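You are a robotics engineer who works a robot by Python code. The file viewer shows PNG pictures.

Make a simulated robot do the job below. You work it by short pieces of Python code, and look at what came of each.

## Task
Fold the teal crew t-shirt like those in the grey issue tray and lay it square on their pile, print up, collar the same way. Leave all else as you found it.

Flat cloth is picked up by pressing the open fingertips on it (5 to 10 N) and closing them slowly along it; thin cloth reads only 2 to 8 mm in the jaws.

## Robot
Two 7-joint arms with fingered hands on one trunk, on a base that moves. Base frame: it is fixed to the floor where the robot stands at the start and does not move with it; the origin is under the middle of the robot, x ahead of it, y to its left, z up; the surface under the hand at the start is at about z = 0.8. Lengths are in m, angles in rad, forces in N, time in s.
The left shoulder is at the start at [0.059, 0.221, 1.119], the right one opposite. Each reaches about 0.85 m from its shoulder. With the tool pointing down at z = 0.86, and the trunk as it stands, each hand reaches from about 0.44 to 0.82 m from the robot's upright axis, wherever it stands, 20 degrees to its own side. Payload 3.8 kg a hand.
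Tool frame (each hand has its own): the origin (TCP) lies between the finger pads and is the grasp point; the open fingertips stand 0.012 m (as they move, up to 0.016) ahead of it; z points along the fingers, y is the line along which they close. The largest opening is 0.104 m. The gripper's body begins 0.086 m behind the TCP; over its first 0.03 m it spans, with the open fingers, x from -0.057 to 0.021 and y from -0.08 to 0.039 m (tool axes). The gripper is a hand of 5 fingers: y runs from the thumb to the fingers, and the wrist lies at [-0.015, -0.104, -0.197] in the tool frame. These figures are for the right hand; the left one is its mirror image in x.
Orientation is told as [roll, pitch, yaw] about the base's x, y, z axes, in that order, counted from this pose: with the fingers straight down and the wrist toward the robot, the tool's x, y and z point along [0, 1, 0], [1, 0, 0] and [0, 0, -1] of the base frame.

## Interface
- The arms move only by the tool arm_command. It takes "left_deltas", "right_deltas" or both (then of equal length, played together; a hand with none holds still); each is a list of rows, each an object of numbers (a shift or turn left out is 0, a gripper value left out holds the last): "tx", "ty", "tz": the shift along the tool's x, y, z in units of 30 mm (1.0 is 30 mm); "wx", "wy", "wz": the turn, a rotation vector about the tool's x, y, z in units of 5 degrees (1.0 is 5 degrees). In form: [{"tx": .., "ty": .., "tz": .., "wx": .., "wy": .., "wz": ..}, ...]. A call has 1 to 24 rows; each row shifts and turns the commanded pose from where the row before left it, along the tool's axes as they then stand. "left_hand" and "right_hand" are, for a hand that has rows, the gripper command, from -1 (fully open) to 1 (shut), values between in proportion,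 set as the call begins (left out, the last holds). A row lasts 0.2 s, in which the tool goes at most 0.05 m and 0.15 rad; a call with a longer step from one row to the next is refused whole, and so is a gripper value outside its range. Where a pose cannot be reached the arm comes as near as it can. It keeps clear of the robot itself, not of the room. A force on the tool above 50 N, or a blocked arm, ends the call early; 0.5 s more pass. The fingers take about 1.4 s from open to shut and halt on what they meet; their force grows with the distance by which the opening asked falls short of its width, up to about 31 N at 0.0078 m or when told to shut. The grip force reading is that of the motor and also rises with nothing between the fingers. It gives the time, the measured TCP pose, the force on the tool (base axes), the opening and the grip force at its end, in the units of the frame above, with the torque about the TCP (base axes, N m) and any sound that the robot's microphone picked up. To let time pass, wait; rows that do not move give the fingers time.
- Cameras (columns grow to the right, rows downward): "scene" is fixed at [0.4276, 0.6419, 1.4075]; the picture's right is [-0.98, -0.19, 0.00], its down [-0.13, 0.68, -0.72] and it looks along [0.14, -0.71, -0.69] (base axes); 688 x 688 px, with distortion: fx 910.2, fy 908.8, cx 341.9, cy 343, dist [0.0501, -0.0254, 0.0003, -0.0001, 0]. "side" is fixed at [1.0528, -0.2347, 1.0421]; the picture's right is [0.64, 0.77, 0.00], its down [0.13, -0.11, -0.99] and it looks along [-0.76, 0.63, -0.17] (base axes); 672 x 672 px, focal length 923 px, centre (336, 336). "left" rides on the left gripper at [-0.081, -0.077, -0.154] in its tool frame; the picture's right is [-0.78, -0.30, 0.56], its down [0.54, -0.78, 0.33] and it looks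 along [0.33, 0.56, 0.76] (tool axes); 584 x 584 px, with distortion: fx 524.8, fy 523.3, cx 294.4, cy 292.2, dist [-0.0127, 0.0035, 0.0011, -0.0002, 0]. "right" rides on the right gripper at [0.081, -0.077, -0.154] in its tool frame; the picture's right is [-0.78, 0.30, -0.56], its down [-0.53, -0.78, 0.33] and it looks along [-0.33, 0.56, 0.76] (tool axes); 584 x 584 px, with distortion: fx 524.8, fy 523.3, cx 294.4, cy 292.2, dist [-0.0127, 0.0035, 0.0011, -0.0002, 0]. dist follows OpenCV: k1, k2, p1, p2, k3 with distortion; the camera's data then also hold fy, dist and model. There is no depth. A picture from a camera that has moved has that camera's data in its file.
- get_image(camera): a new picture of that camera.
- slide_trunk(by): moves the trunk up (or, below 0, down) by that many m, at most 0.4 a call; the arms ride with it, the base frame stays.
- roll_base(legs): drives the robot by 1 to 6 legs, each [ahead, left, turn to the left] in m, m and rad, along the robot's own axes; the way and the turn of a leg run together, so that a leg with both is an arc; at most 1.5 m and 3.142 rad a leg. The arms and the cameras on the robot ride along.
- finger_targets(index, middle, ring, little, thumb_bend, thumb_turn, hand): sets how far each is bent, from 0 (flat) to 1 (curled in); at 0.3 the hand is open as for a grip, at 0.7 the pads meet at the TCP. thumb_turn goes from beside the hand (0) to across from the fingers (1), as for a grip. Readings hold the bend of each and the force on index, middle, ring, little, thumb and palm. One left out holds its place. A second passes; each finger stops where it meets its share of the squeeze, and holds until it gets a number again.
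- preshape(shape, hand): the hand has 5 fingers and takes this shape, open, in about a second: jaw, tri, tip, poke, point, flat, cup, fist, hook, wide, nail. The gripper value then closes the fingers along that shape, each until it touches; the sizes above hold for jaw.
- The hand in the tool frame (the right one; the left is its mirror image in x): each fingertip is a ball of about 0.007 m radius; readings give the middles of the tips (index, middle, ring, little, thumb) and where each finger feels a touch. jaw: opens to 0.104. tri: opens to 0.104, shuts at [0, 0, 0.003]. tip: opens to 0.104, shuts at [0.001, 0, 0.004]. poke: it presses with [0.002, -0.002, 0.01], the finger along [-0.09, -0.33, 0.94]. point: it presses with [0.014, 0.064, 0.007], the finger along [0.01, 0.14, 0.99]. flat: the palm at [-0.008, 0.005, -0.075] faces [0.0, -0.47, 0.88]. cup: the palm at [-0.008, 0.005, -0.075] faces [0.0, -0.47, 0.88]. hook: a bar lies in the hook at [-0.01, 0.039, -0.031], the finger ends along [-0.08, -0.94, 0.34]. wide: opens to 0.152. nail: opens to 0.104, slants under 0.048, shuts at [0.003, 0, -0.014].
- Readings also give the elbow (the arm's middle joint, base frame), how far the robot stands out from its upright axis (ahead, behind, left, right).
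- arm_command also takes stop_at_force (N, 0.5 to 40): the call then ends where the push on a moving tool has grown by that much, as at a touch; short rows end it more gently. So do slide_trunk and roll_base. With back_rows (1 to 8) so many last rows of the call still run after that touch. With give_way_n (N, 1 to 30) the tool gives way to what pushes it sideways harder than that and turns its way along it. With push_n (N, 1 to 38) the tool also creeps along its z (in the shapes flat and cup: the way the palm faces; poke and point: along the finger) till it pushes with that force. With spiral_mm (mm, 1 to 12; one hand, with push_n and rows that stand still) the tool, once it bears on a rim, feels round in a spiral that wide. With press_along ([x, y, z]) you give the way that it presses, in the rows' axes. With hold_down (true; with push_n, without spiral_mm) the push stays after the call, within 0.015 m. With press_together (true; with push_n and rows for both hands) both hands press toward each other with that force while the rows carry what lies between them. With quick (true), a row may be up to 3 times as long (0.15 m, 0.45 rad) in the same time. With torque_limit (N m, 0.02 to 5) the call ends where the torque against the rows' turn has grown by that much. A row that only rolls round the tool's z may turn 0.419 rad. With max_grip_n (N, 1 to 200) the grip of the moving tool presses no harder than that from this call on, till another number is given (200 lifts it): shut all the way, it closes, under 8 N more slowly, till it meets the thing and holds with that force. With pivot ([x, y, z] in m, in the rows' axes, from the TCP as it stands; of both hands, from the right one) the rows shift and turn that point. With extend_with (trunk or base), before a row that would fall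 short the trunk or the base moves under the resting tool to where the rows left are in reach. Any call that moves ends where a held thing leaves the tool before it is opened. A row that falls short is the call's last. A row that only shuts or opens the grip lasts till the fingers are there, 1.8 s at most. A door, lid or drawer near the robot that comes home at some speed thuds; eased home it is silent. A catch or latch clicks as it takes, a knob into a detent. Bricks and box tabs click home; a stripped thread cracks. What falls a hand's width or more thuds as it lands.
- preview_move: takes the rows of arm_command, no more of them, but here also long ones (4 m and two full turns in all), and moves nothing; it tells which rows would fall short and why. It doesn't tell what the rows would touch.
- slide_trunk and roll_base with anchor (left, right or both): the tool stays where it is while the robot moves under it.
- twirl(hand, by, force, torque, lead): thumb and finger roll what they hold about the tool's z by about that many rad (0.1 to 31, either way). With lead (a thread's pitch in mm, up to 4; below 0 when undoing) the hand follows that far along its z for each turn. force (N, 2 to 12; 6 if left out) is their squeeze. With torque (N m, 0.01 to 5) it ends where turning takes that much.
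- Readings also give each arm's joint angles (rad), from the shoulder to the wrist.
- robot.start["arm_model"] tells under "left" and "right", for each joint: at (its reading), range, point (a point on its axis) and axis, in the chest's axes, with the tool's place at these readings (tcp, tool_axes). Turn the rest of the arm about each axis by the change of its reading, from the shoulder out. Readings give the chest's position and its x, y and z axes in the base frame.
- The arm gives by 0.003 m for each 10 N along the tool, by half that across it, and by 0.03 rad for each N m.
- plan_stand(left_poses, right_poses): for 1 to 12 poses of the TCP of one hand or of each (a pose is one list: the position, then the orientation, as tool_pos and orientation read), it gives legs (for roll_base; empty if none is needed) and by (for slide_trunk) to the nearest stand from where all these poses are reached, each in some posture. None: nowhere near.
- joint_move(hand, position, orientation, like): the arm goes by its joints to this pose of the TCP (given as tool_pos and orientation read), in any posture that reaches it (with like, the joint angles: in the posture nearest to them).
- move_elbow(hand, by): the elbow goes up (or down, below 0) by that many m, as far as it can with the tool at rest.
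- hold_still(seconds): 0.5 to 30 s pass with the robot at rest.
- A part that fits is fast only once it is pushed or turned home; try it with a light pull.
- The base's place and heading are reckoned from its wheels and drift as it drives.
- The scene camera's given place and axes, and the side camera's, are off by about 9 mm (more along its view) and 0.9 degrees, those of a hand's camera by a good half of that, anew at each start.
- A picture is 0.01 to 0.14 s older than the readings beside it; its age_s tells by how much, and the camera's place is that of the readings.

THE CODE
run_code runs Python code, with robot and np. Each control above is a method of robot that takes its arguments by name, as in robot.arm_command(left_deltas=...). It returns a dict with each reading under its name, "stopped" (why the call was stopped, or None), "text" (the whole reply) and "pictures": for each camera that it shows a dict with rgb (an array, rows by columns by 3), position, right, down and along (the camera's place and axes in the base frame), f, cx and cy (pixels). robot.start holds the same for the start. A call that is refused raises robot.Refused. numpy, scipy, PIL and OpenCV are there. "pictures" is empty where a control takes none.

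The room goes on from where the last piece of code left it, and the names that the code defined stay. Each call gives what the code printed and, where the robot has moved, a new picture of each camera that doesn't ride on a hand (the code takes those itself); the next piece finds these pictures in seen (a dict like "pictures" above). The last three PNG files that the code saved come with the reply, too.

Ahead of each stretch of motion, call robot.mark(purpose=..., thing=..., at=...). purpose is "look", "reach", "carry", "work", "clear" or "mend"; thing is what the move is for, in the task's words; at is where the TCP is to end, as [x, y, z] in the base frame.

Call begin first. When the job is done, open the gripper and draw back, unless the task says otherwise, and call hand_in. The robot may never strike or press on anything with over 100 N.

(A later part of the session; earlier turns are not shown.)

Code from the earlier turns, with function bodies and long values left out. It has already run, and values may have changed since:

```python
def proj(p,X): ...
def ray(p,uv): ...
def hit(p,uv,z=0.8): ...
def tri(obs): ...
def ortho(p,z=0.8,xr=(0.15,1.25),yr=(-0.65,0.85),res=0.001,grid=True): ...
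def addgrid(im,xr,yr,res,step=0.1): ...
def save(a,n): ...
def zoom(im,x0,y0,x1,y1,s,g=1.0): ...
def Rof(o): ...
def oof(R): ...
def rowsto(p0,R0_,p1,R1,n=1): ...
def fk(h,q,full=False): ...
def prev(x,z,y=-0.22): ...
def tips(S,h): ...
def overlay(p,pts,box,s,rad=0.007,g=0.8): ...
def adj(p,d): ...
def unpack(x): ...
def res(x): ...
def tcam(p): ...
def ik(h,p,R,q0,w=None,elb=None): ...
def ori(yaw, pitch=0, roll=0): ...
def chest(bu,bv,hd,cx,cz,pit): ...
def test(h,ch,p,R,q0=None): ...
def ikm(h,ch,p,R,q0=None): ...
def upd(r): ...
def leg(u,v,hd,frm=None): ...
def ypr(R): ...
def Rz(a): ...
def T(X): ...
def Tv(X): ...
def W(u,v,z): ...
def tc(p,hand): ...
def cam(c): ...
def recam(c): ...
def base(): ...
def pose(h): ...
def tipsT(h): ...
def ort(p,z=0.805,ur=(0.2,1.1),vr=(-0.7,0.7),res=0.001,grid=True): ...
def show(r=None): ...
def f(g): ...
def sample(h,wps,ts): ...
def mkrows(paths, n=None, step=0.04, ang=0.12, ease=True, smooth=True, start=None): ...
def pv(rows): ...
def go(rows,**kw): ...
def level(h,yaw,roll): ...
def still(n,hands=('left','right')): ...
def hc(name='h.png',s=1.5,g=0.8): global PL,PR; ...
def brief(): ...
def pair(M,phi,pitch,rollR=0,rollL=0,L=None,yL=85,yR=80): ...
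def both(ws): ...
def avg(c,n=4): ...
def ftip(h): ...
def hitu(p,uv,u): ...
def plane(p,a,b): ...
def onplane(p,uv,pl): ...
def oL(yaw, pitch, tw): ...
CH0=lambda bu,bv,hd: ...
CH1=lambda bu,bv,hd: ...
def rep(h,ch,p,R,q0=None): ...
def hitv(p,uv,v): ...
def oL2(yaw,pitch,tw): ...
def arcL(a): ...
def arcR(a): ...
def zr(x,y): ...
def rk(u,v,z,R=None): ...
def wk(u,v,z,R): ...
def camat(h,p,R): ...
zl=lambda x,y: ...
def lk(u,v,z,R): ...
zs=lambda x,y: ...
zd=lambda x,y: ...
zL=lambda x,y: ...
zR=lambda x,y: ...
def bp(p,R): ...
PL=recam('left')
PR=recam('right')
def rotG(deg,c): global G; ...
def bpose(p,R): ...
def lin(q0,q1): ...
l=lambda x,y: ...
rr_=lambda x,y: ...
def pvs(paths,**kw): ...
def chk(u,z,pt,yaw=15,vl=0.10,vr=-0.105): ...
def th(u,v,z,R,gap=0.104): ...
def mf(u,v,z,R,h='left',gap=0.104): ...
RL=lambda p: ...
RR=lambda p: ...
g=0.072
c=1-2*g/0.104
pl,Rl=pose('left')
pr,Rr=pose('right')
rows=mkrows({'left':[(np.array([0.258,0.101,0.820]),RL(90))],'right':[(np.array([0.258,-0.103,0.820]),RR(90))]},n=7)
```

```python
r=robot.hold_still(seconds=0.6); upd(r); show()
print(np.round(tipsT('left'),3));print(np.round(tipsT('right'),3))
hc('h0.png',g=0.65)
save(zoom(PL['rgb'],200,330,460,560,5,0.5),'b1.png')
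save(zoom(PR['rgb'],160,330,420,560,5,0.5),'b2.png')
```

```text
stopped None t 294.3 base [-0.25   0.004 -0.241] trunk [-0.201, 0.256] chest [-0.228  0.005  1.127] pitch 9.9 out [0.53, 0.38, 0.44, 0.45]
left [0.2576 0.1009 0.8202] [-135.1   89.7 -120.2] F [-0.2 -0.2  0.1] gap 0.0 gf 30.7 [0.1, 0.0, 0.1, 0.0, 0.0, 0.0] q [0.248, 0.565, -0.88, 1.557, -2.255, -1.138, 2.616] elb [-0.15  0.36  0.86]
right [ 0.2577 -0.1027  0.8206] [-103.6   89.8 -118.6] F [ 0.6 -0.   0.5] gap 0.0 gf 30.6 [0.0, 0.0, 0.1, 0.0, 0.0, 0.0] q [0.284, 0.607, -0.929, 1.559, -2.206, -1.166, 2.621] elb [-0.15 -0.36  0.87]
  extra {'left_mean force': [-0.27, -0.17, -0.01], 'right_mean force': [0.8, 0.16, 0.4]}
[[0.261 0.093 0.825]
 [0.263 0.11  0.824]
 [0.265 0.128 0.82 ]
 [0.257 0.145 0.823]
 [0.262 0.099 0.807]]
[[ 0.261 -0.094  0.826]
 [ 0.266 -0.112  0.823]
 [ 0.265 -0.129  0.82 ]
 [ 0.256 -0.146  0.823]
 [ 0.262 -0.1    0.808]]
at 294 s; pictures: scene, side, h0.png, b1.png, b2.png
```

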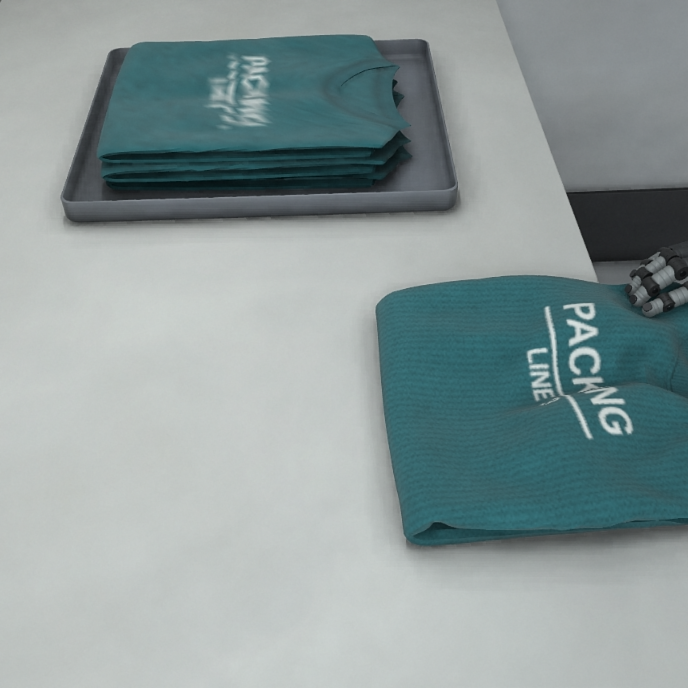

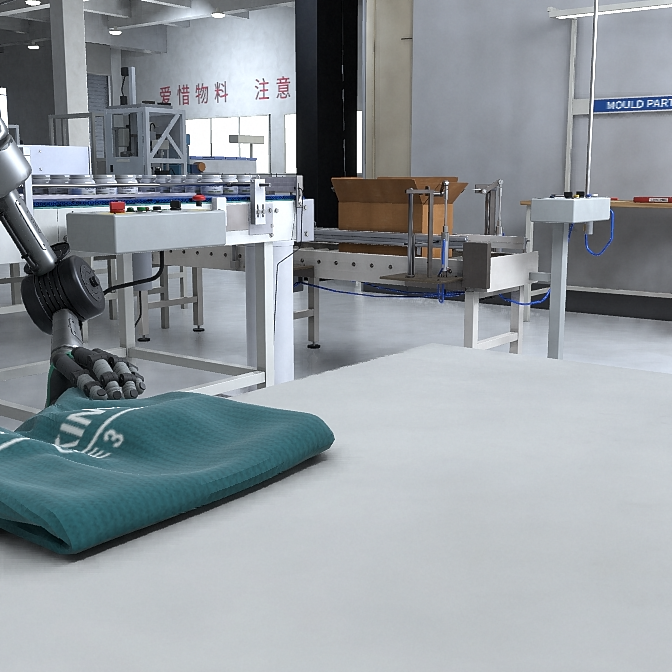

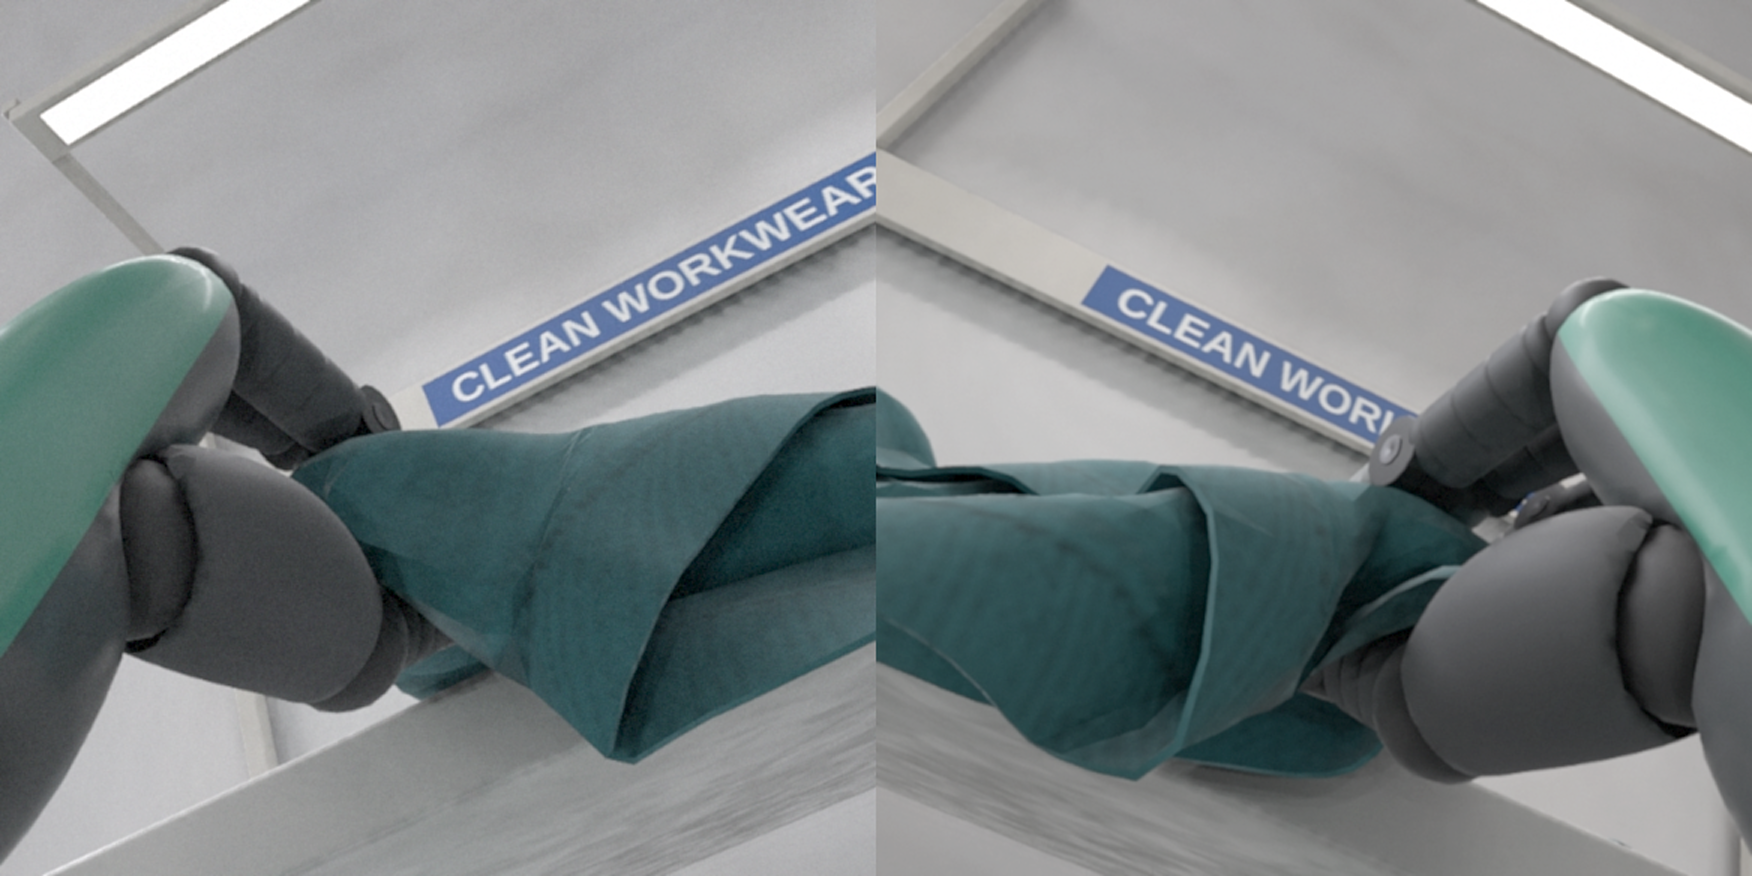

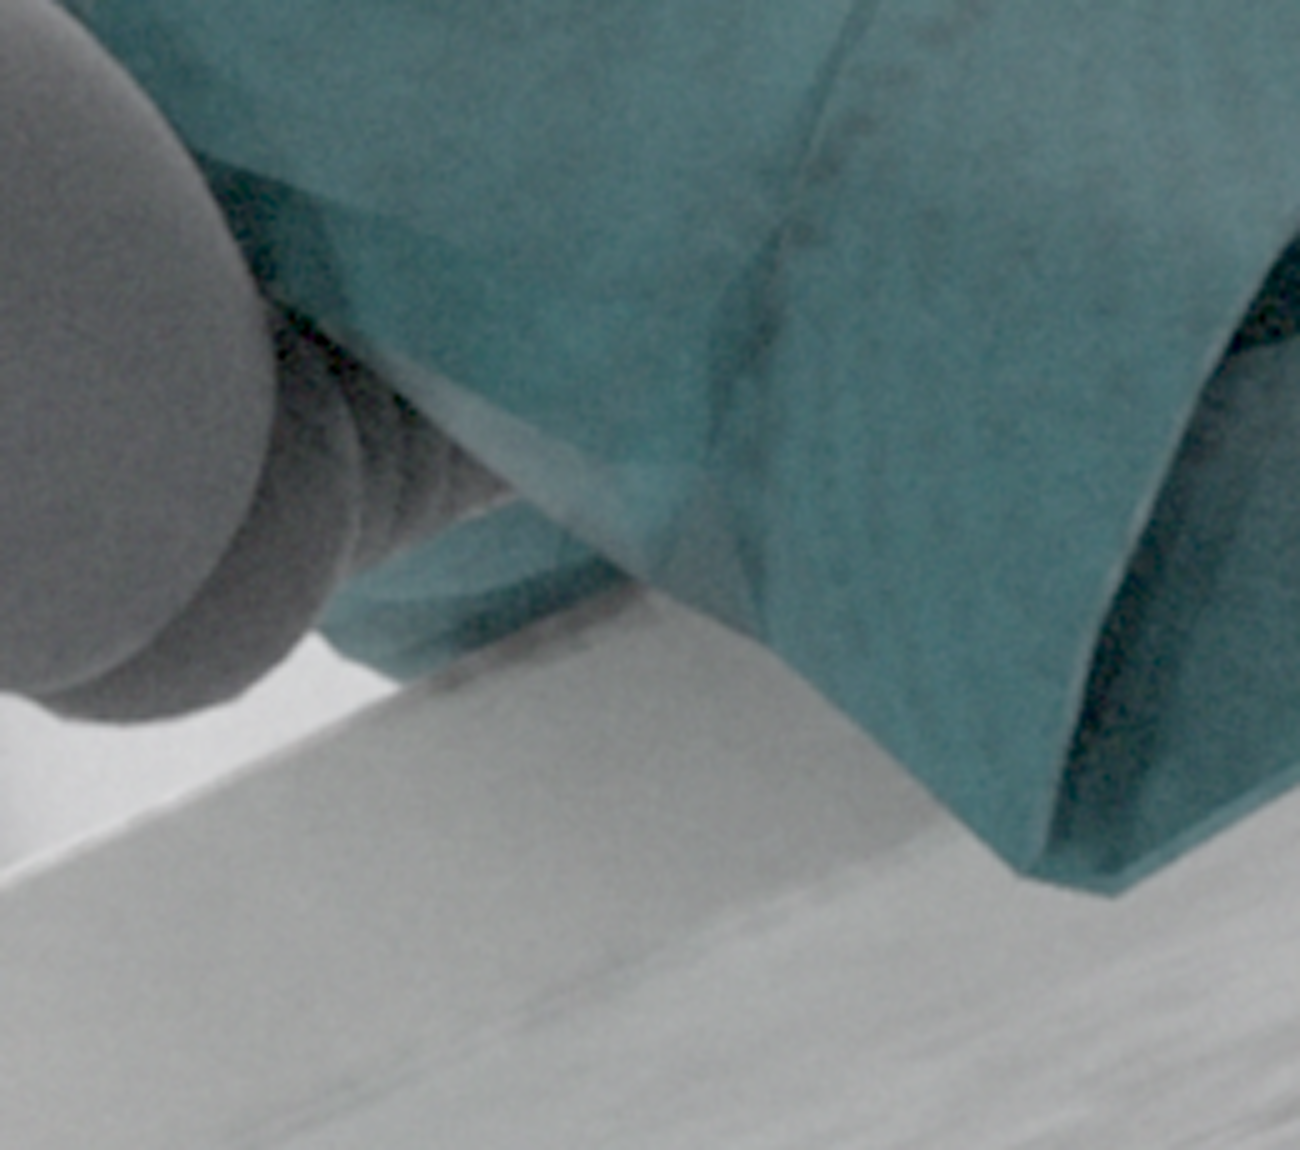

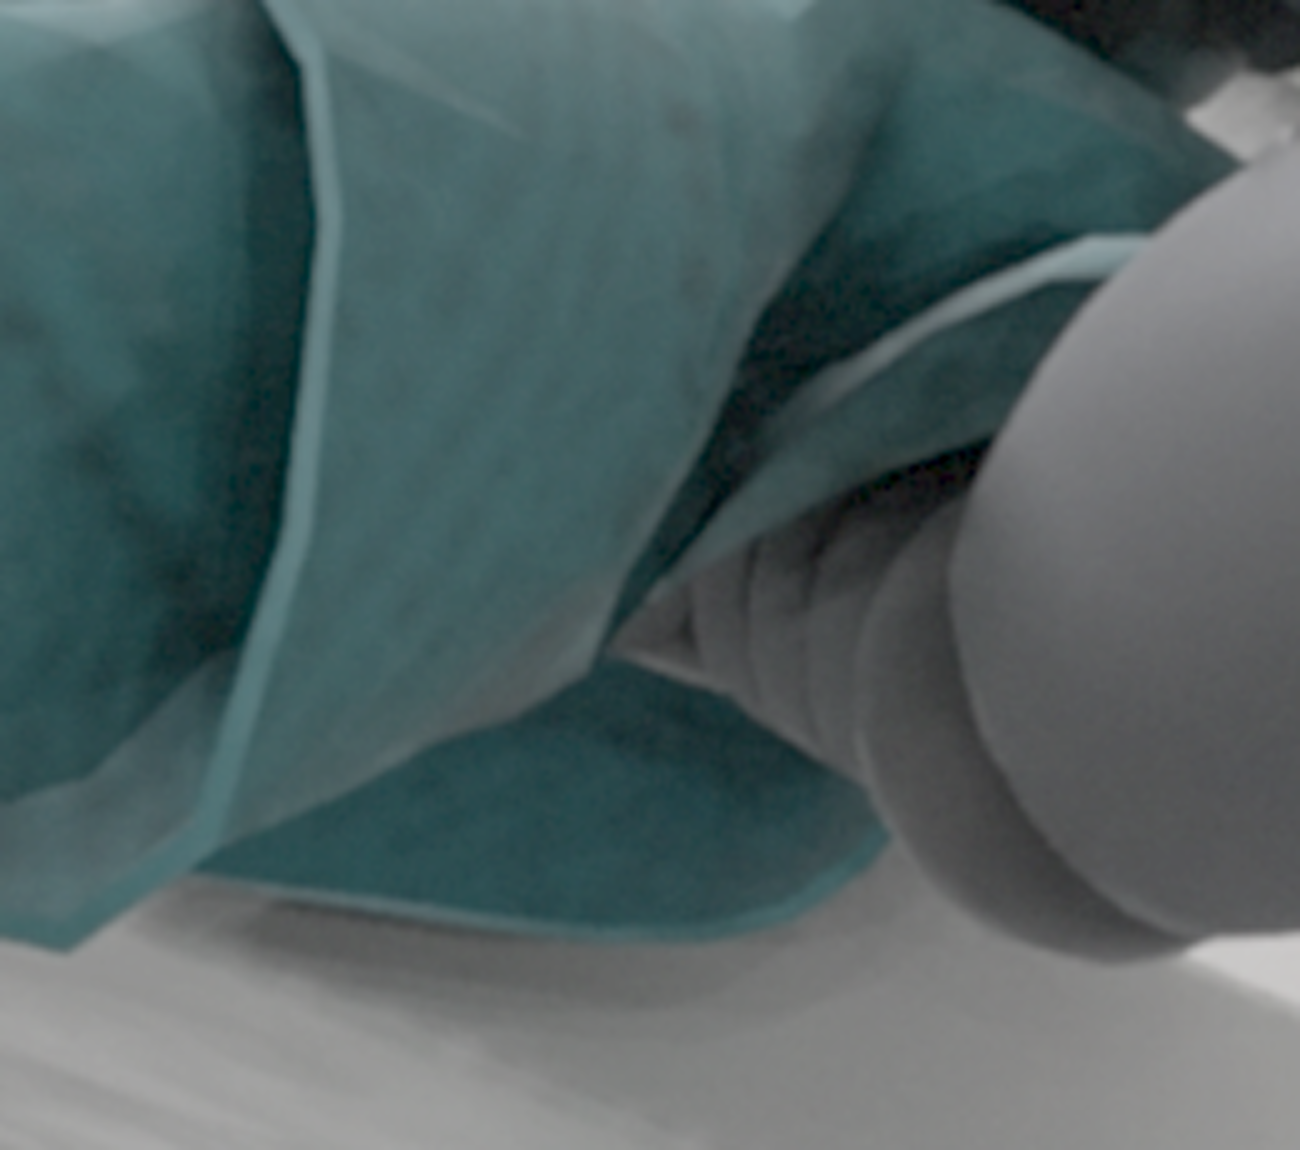

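```python
robot.mark(purpose='carry',thing='folded teal crew t-shirt',at=W(0.555,-0.383,0.875).tolist())
rows=mkrows({'left':[(np.array([0.268,0.101,0.885]),RL(86))],'right':[(np.array([0.268,-0.103,0.885]),RR(86))]},n=5)
x=pv(rows)
r=go(rows)
hc('h0.png',g=0.65)
```

```text
5 rows: ['every row is in reach']
stopped None t 295.6 base [-0.25   0.004 -0.241] trunk [-0.201, 0.256] chest [-0.228  0.005  1.127] pitch 9.9 out [0.54, 0.38, 0.46, 0.48]
left [0.2682 0.1011 0.8849] [-10.6  85.8   4.4] F [ 0.2 -0.2 -0.5] gap 0.0 gf 30.8 [0.0, 0.1, 0.1, 0.0, 0.0, 0.0] q [0.208, 0.656, -0.78, 1.852, -2.073, -0.906, 2.443] elb [-0.16  0.39  0.88]
right [ 0.2675 -0.1025  0.8848] [20.8 86.   5.4] F [ 0.7  0.2 -0.2] gap 0.0 gf 31.4 [0.1, 0.0, 0.0, 0.1, 0.0, 0.0] q [0.255, 0.717, -0.836, 1.85, -2.035, -0.942, 2.454] elb [-0.15 -0.39  0.89]
  extra {"left joints allow a turn about the tool's z of": [4.712, -2.094], "right joints allow a turn about the tool's z of": [2.618, -4.712]}
at 296 s; pictures: scene, side, h0.png
```

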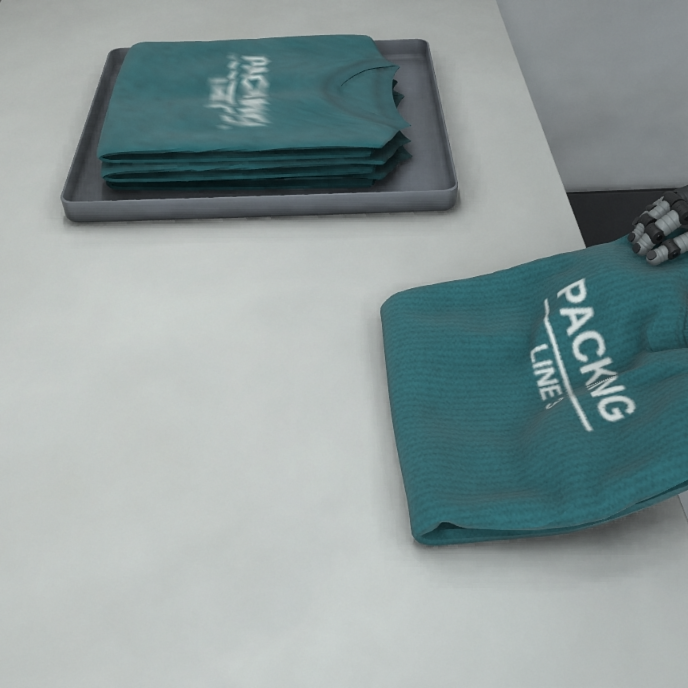

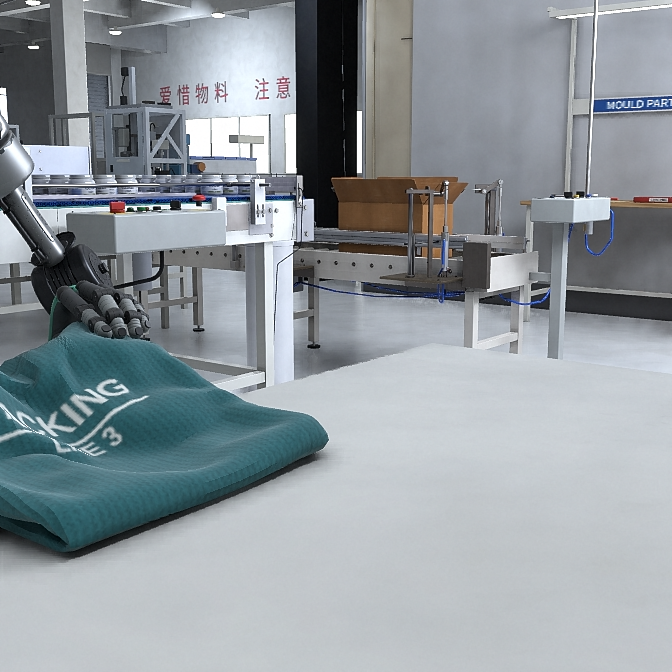

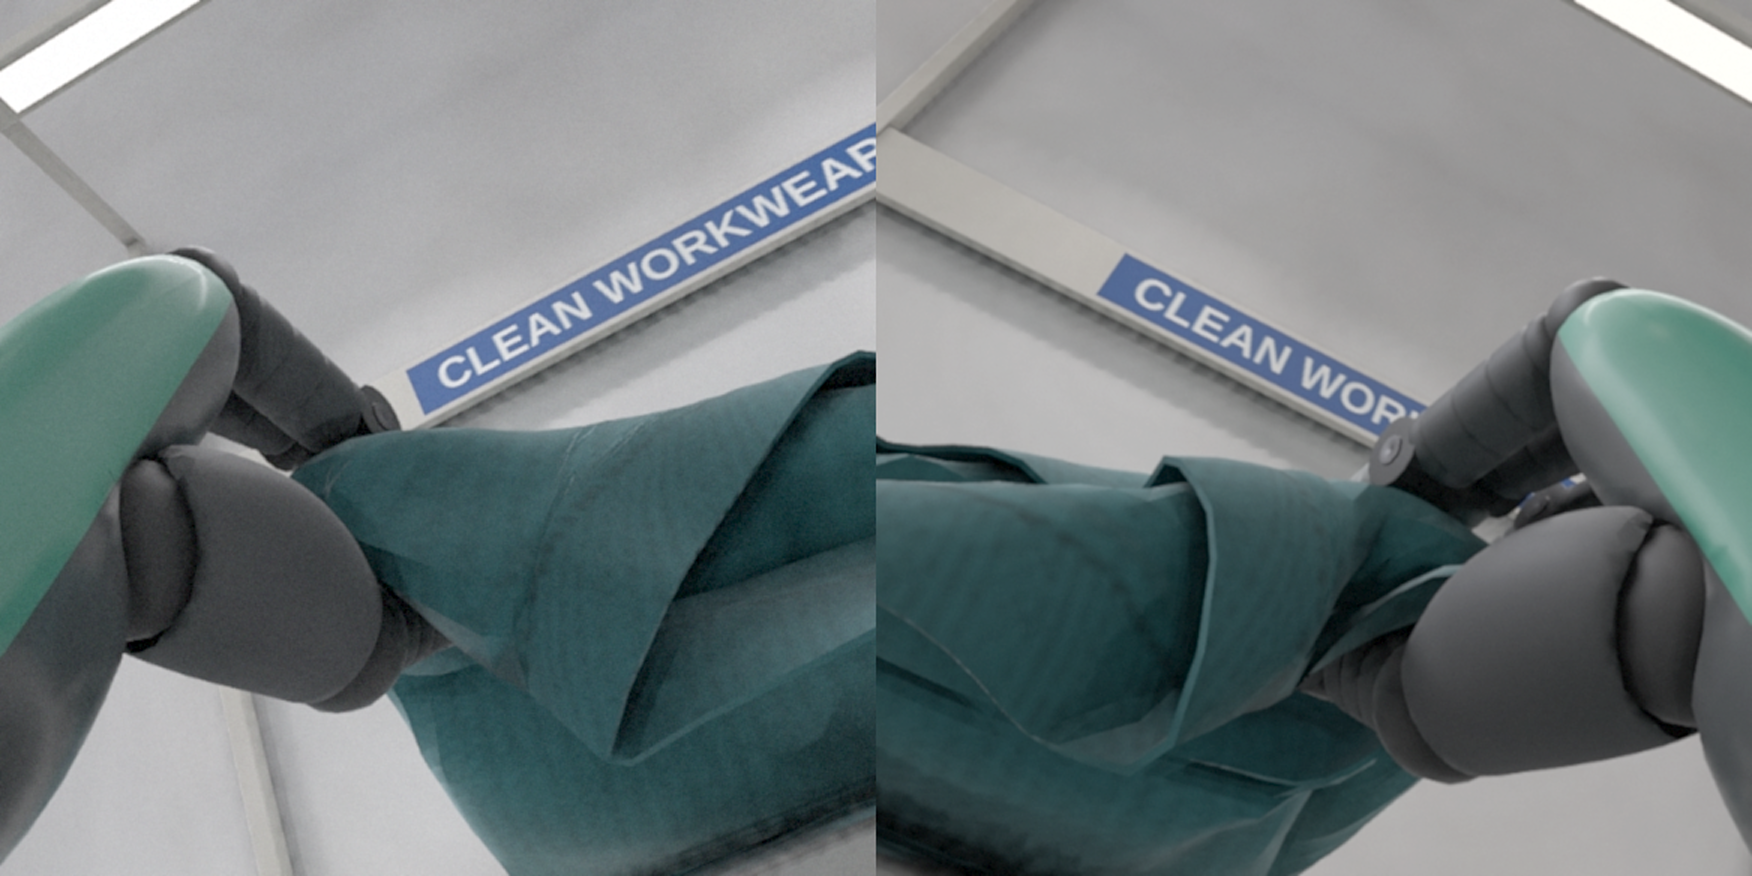

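```python
save(zoom(PL['rgb'],230,330,584,584,4,0.5),'b1.png')
save(zoom(PR['rgb'],0,330,400,584,4,0.5),'b2.png')
ps=cam('scene')
save(zoom(ps['rgb'],360,170,688,560,3,0.8),'b3.png')
```

```text
at 296 s; pictures: b1.png, b2.png, b3.png
```

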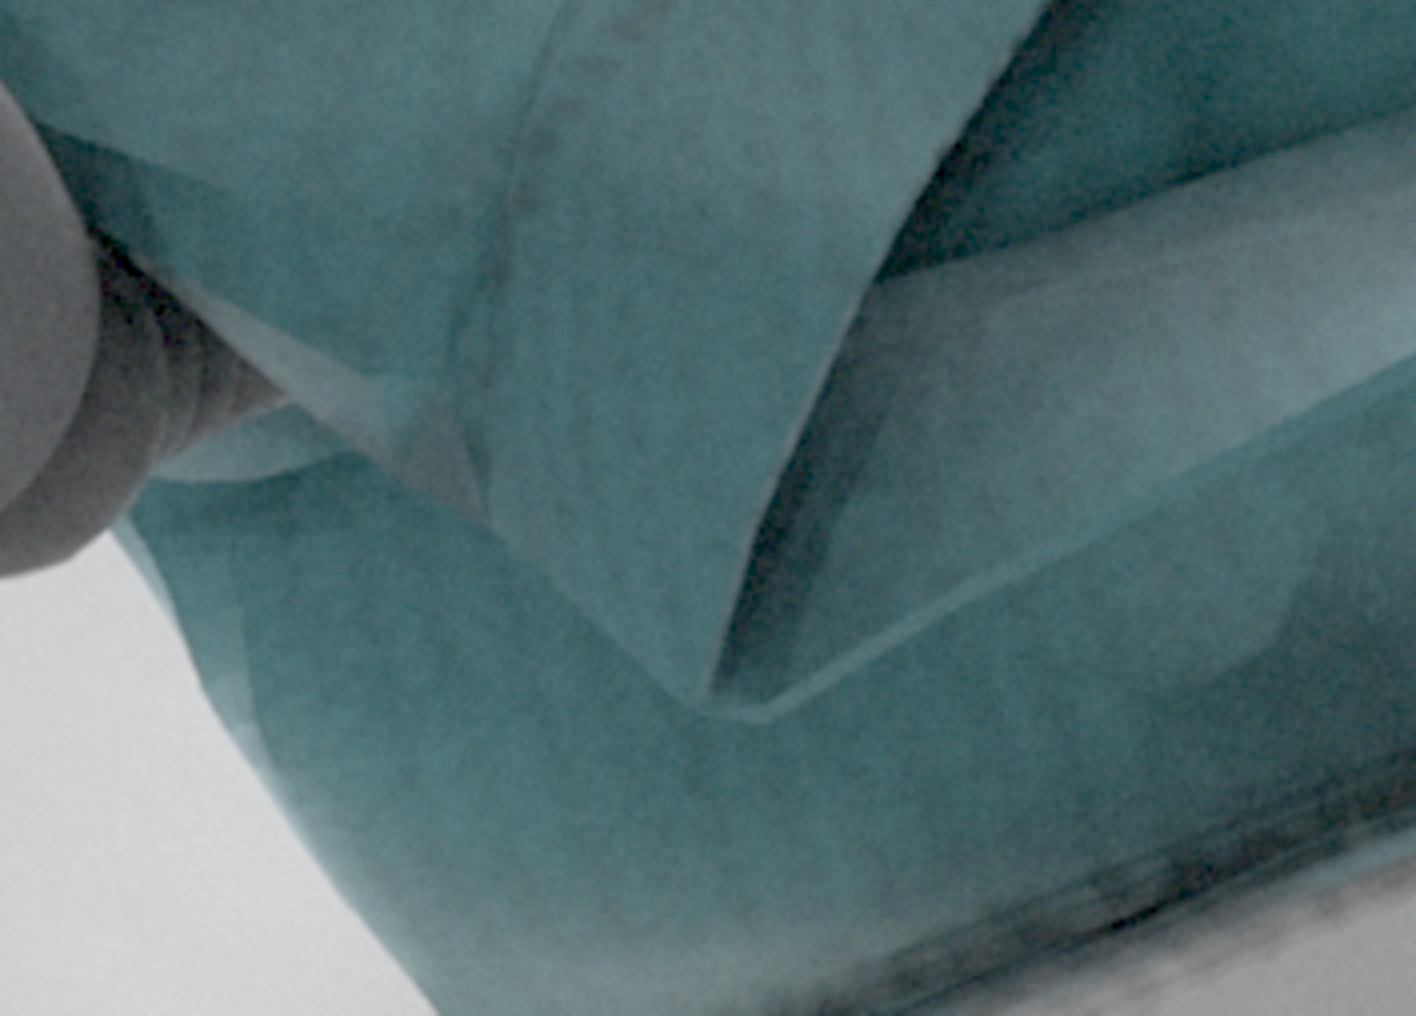

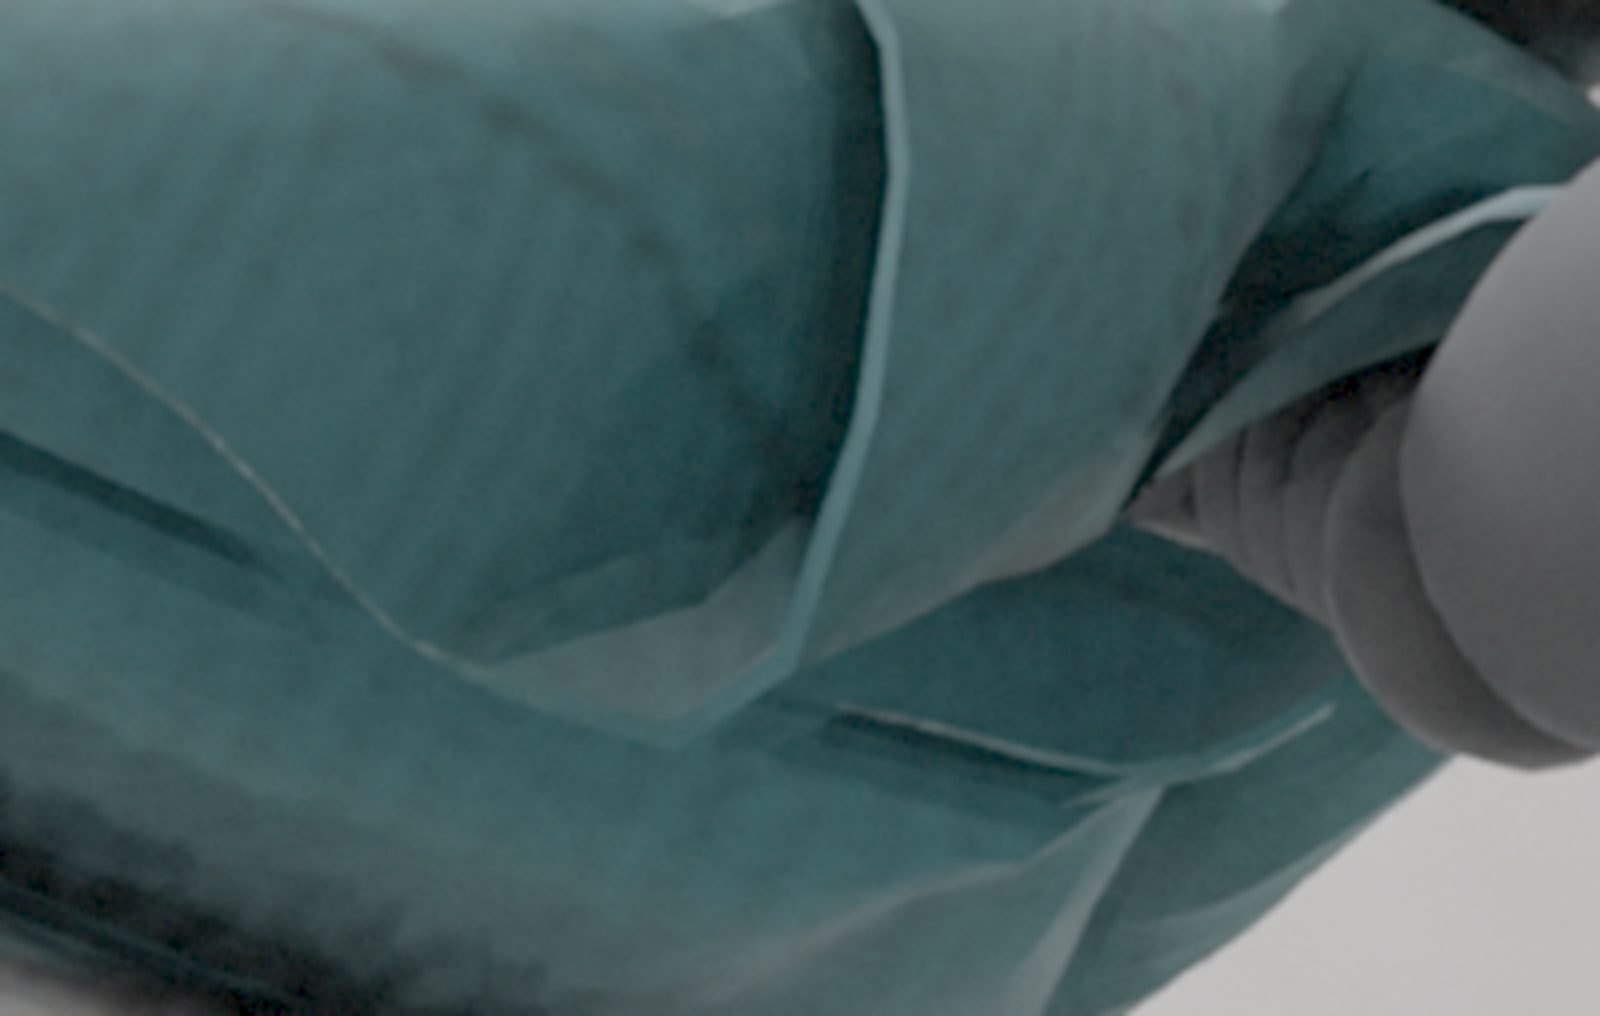

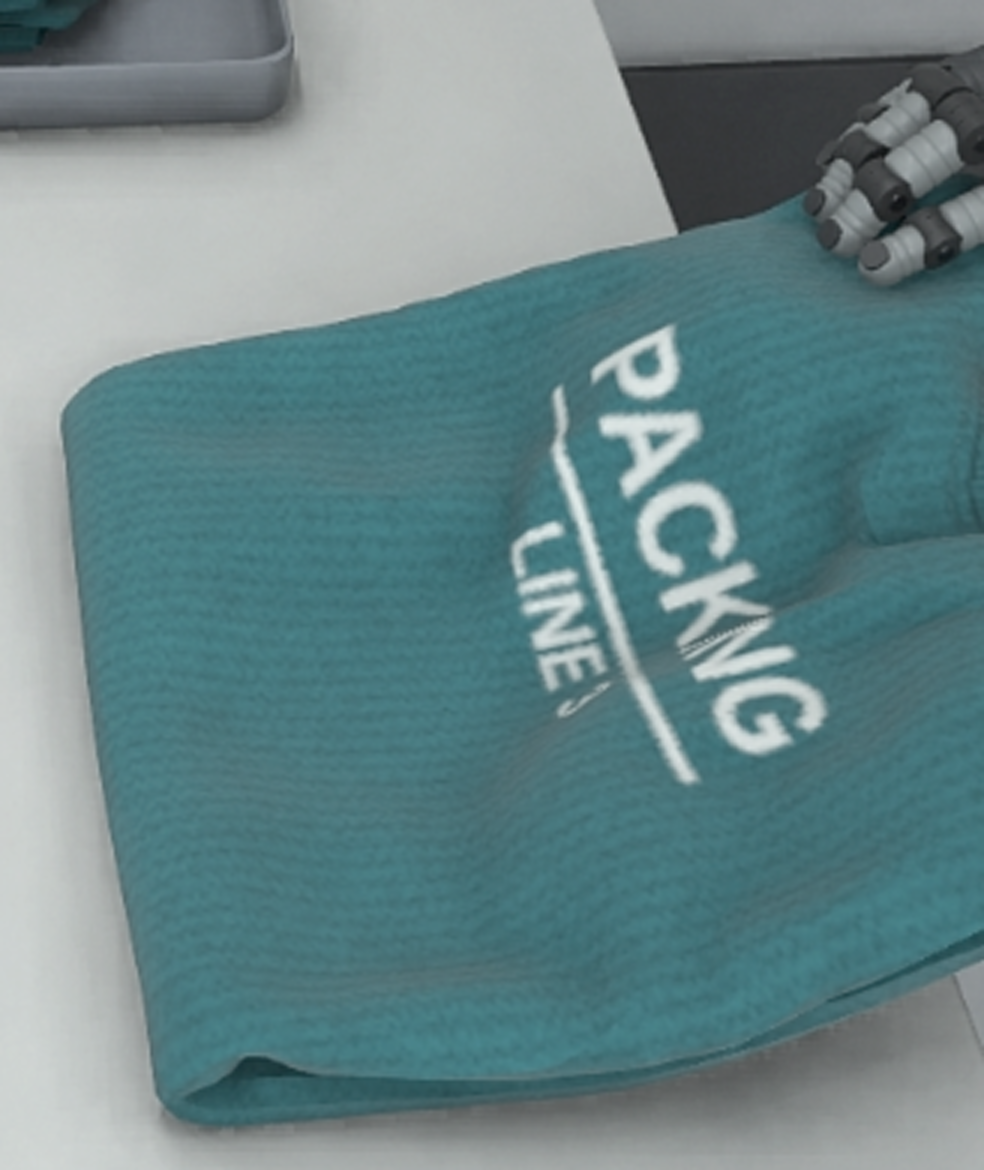

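```python
p0=cam('scene')
for uv in [(600,262),(680,257)]:
    print('skirting foot',np.round(hit(p0,uv,0.0),3))
print('table edge far right',np.round(hit(p0,(497,2),0.8),3))
def both(u,z,pt,vl=0.104,vr=-0.106,yaw=15,c=0.0):
    return (np.array([u,c+vl,z]),ori(-yaw,pt,0)),(np.array([u,c+vr,z]),ori(yaw,pt,0))
wp=[both(0.315,0.96,84,0.102,-0.104),both(0.39,1.025,80),both(0.47,1.075,78),both(0.525,1.145,78)]
rows=mkrows({'left':[w[0] for w in wp],'right':[w[1] for w in wp]},n=16)
x=pv(rows)
```

```text
skirting foot [-0.12  -1.181  0.   ]
skirting foot [-0.317 -1.189  0.   ]
table edge far right [ 0.272 -0.845  0.8  ]
16 rows: ['every row is in reach']
at 296 s; pictures: scene, side
```

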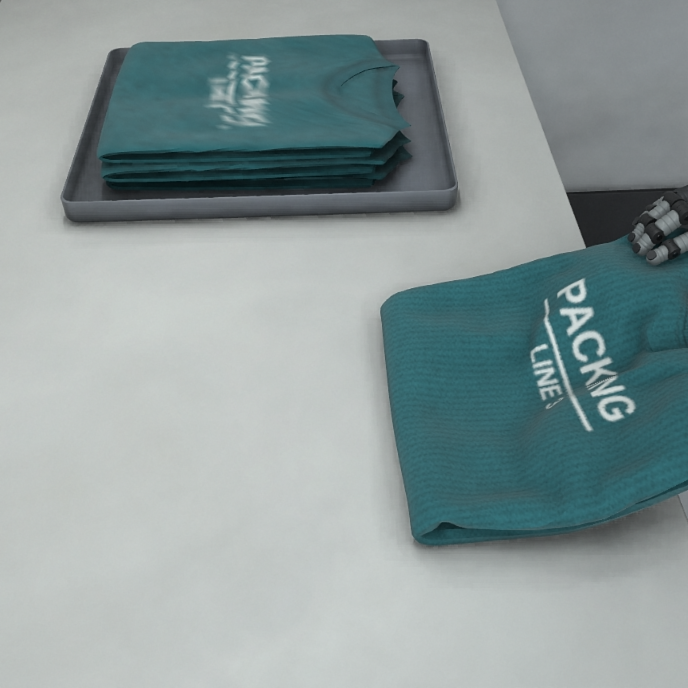

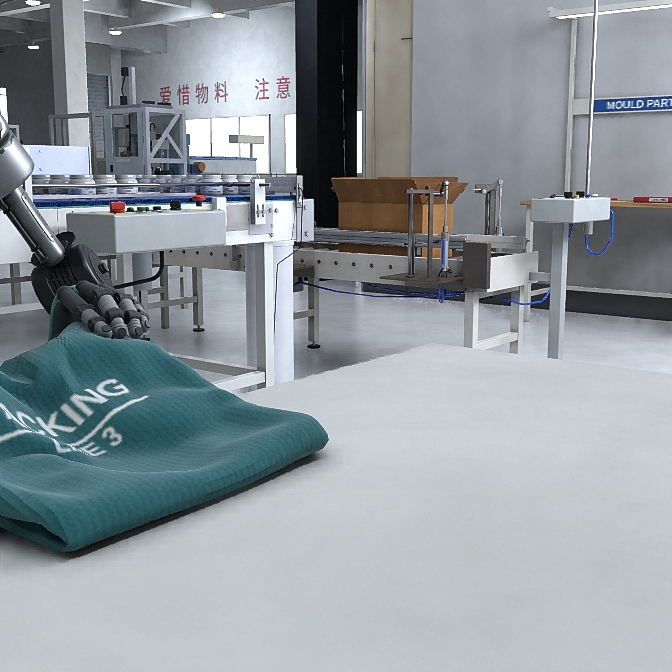

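```python
r=go(rows)
hc('h0.png',g=0.65)
```

```text
stopped None t 300.2 base [-0.25   0.004 -0.241] trunk [-0.201, 0.256] chest [-0.228  0.005  1.127] pitch 9.9 out [0.8, 0.38, 0.39, 0.4]
left [0.5247 0.1033 1.1447] [-15.3  77.8  -0. ] F [-0.1 -0.4 -0.8] gap 0.0 gf 30.7 [0.0, 0.0, 0.1, 0.1, 0.1, 0.1] q [1.087, 0.382, -0.625, 1.403, -0.888, -0.258, 1.559] elb [0.05 0.32 0.97]
right [ 0.5264 -0.1079  1.1435] [14.9 77.8  0.3] F [ 0.8  0.2 -0.4] gap 0.0 gf 30.5 [0.0, 0.0, 0.0, 0.0, 0.1, 0.1] q [1.115, 0.421, -0.675, 1.391, -0.948, -0.274, 1.674] elb [ 0.05 -0.32  0.98]
  extra {"left joints allow a turn about the tool's z of": [5.411, -3.491], "right joints allow a turn about the tool's z of": [3.491, -5.411]}
at 301 s; pictures: scene, side, h0.png
```

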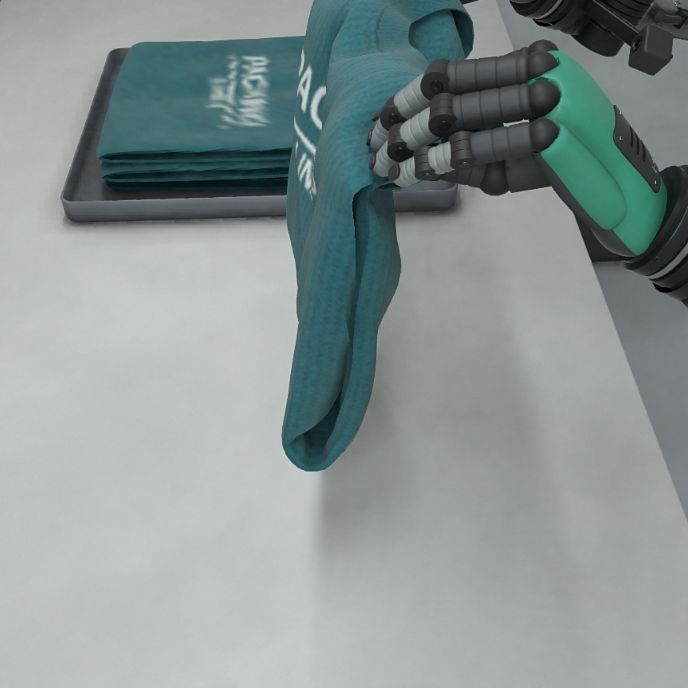

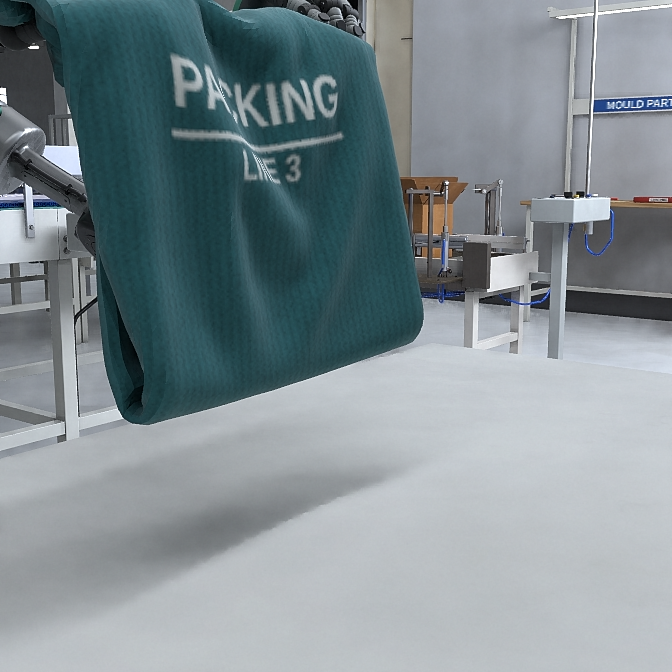

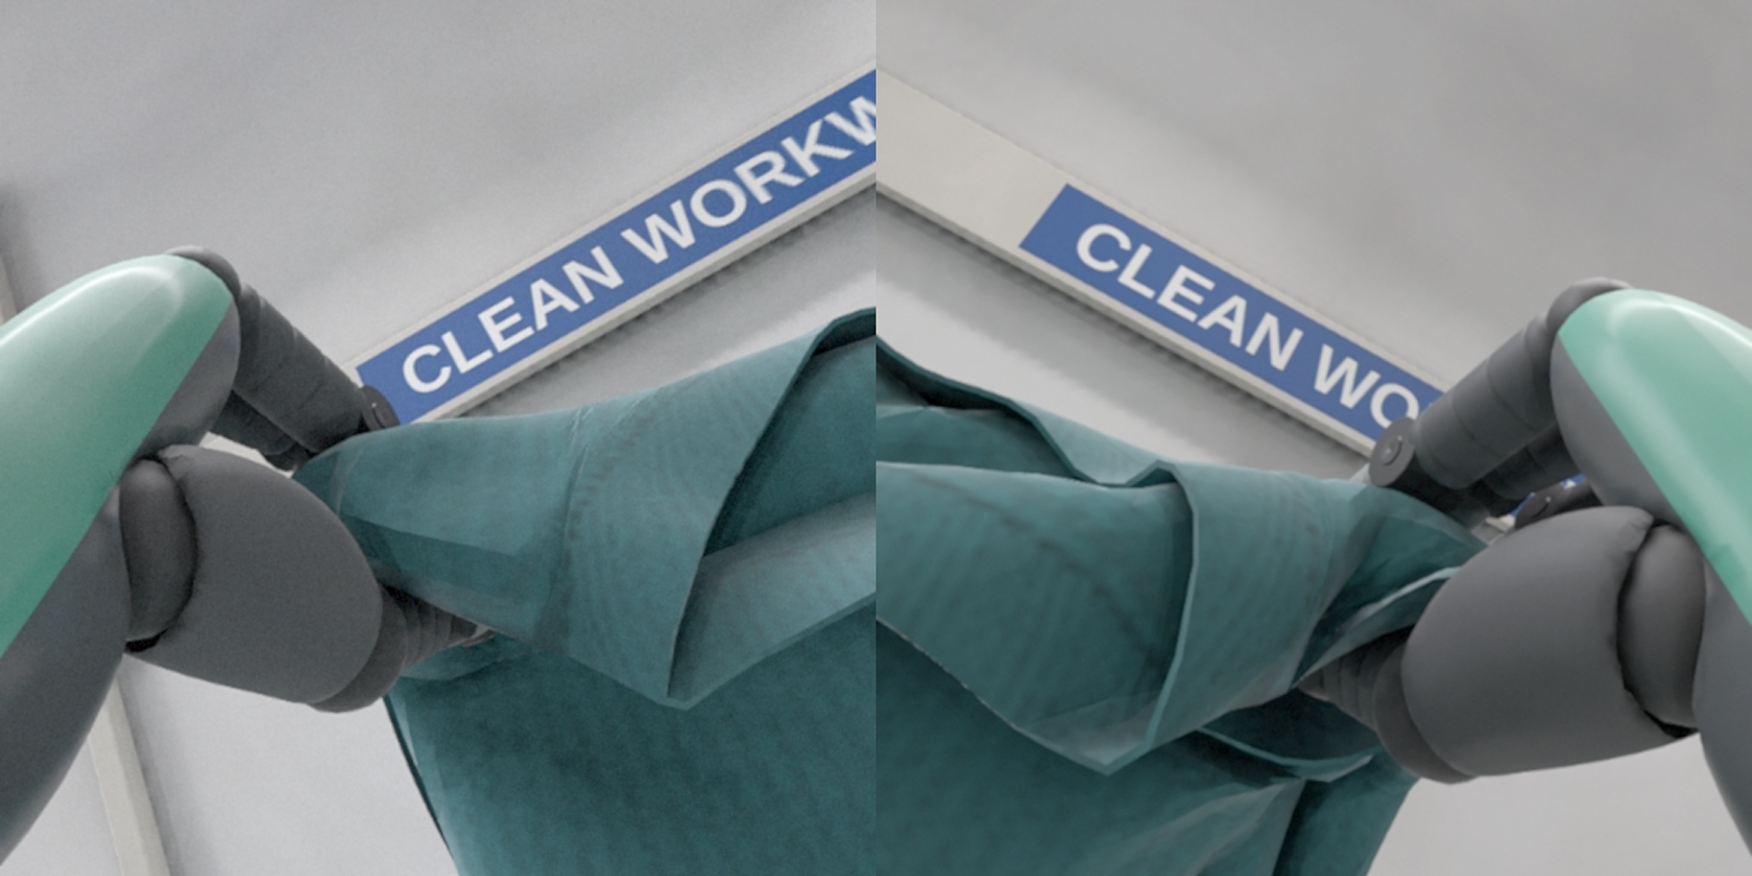

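```python
ps=cam('scene'); pd=cam('side')
save(overlay(ps,np.vstack([tipsT('left')]),(260,0,688,500),2),'b1.png')
save(zoom(pd['rgb'],0,0,460,450,2.5,0.7),'b2.png')
for v in (0.125,0.135): print('scene bottom L',np.round(hitv(ps,(312,470),v),3),'widest',np.round(hitv(ps,(282,440),v),3),np.round(hitv(ps,(355,440),v),3))
print(tri([(ps,(312,470)),(pd,(413,341))]))
for u in (0.54,0.55,0.56,0.57): print('side bottom R',np.round(hitu(pd,(138,424),u),3),'L',np.round(hitu(pd,(415,341),u),3),'L edge',np.round(hitu(pd,(423,320),u+0.012),3))
```

```text
scene bottom L [0.571 0.125 0.887] widest [0.59  0.125 0.922] [0.54  0.125 0.919]
scene bottom L [0.571 0.135 0.9  ] widest [0.59  0.135 0.934] [0.541 0.135 0.931]
(array([0.57280588, 0.14375007, 0.90847579]), [array([-3.5,  2.5]), array([-3.5, -1.3])])
side bottom R [ 0.54  -0.107  0.889] L [0.54  0.203 0.895] L edge [0.552 0.197 0.916]
side bottom R [ 0.55  -0.115  0.892] L [0.55  0.188 0.899] L edge [0.562 0.181 0.919]
side bottom R [ 0.56  -0.124  0.896] L [0.56  0.172 0.902] L edge [0.572 0.165 0.922]
side bottom R [ 0.57  -0.132  0.899] L [0.57  0.156 0.905] L edge [0.582 0.149 0.925]
at 301 s; pictures: b1.png, b2.png
```

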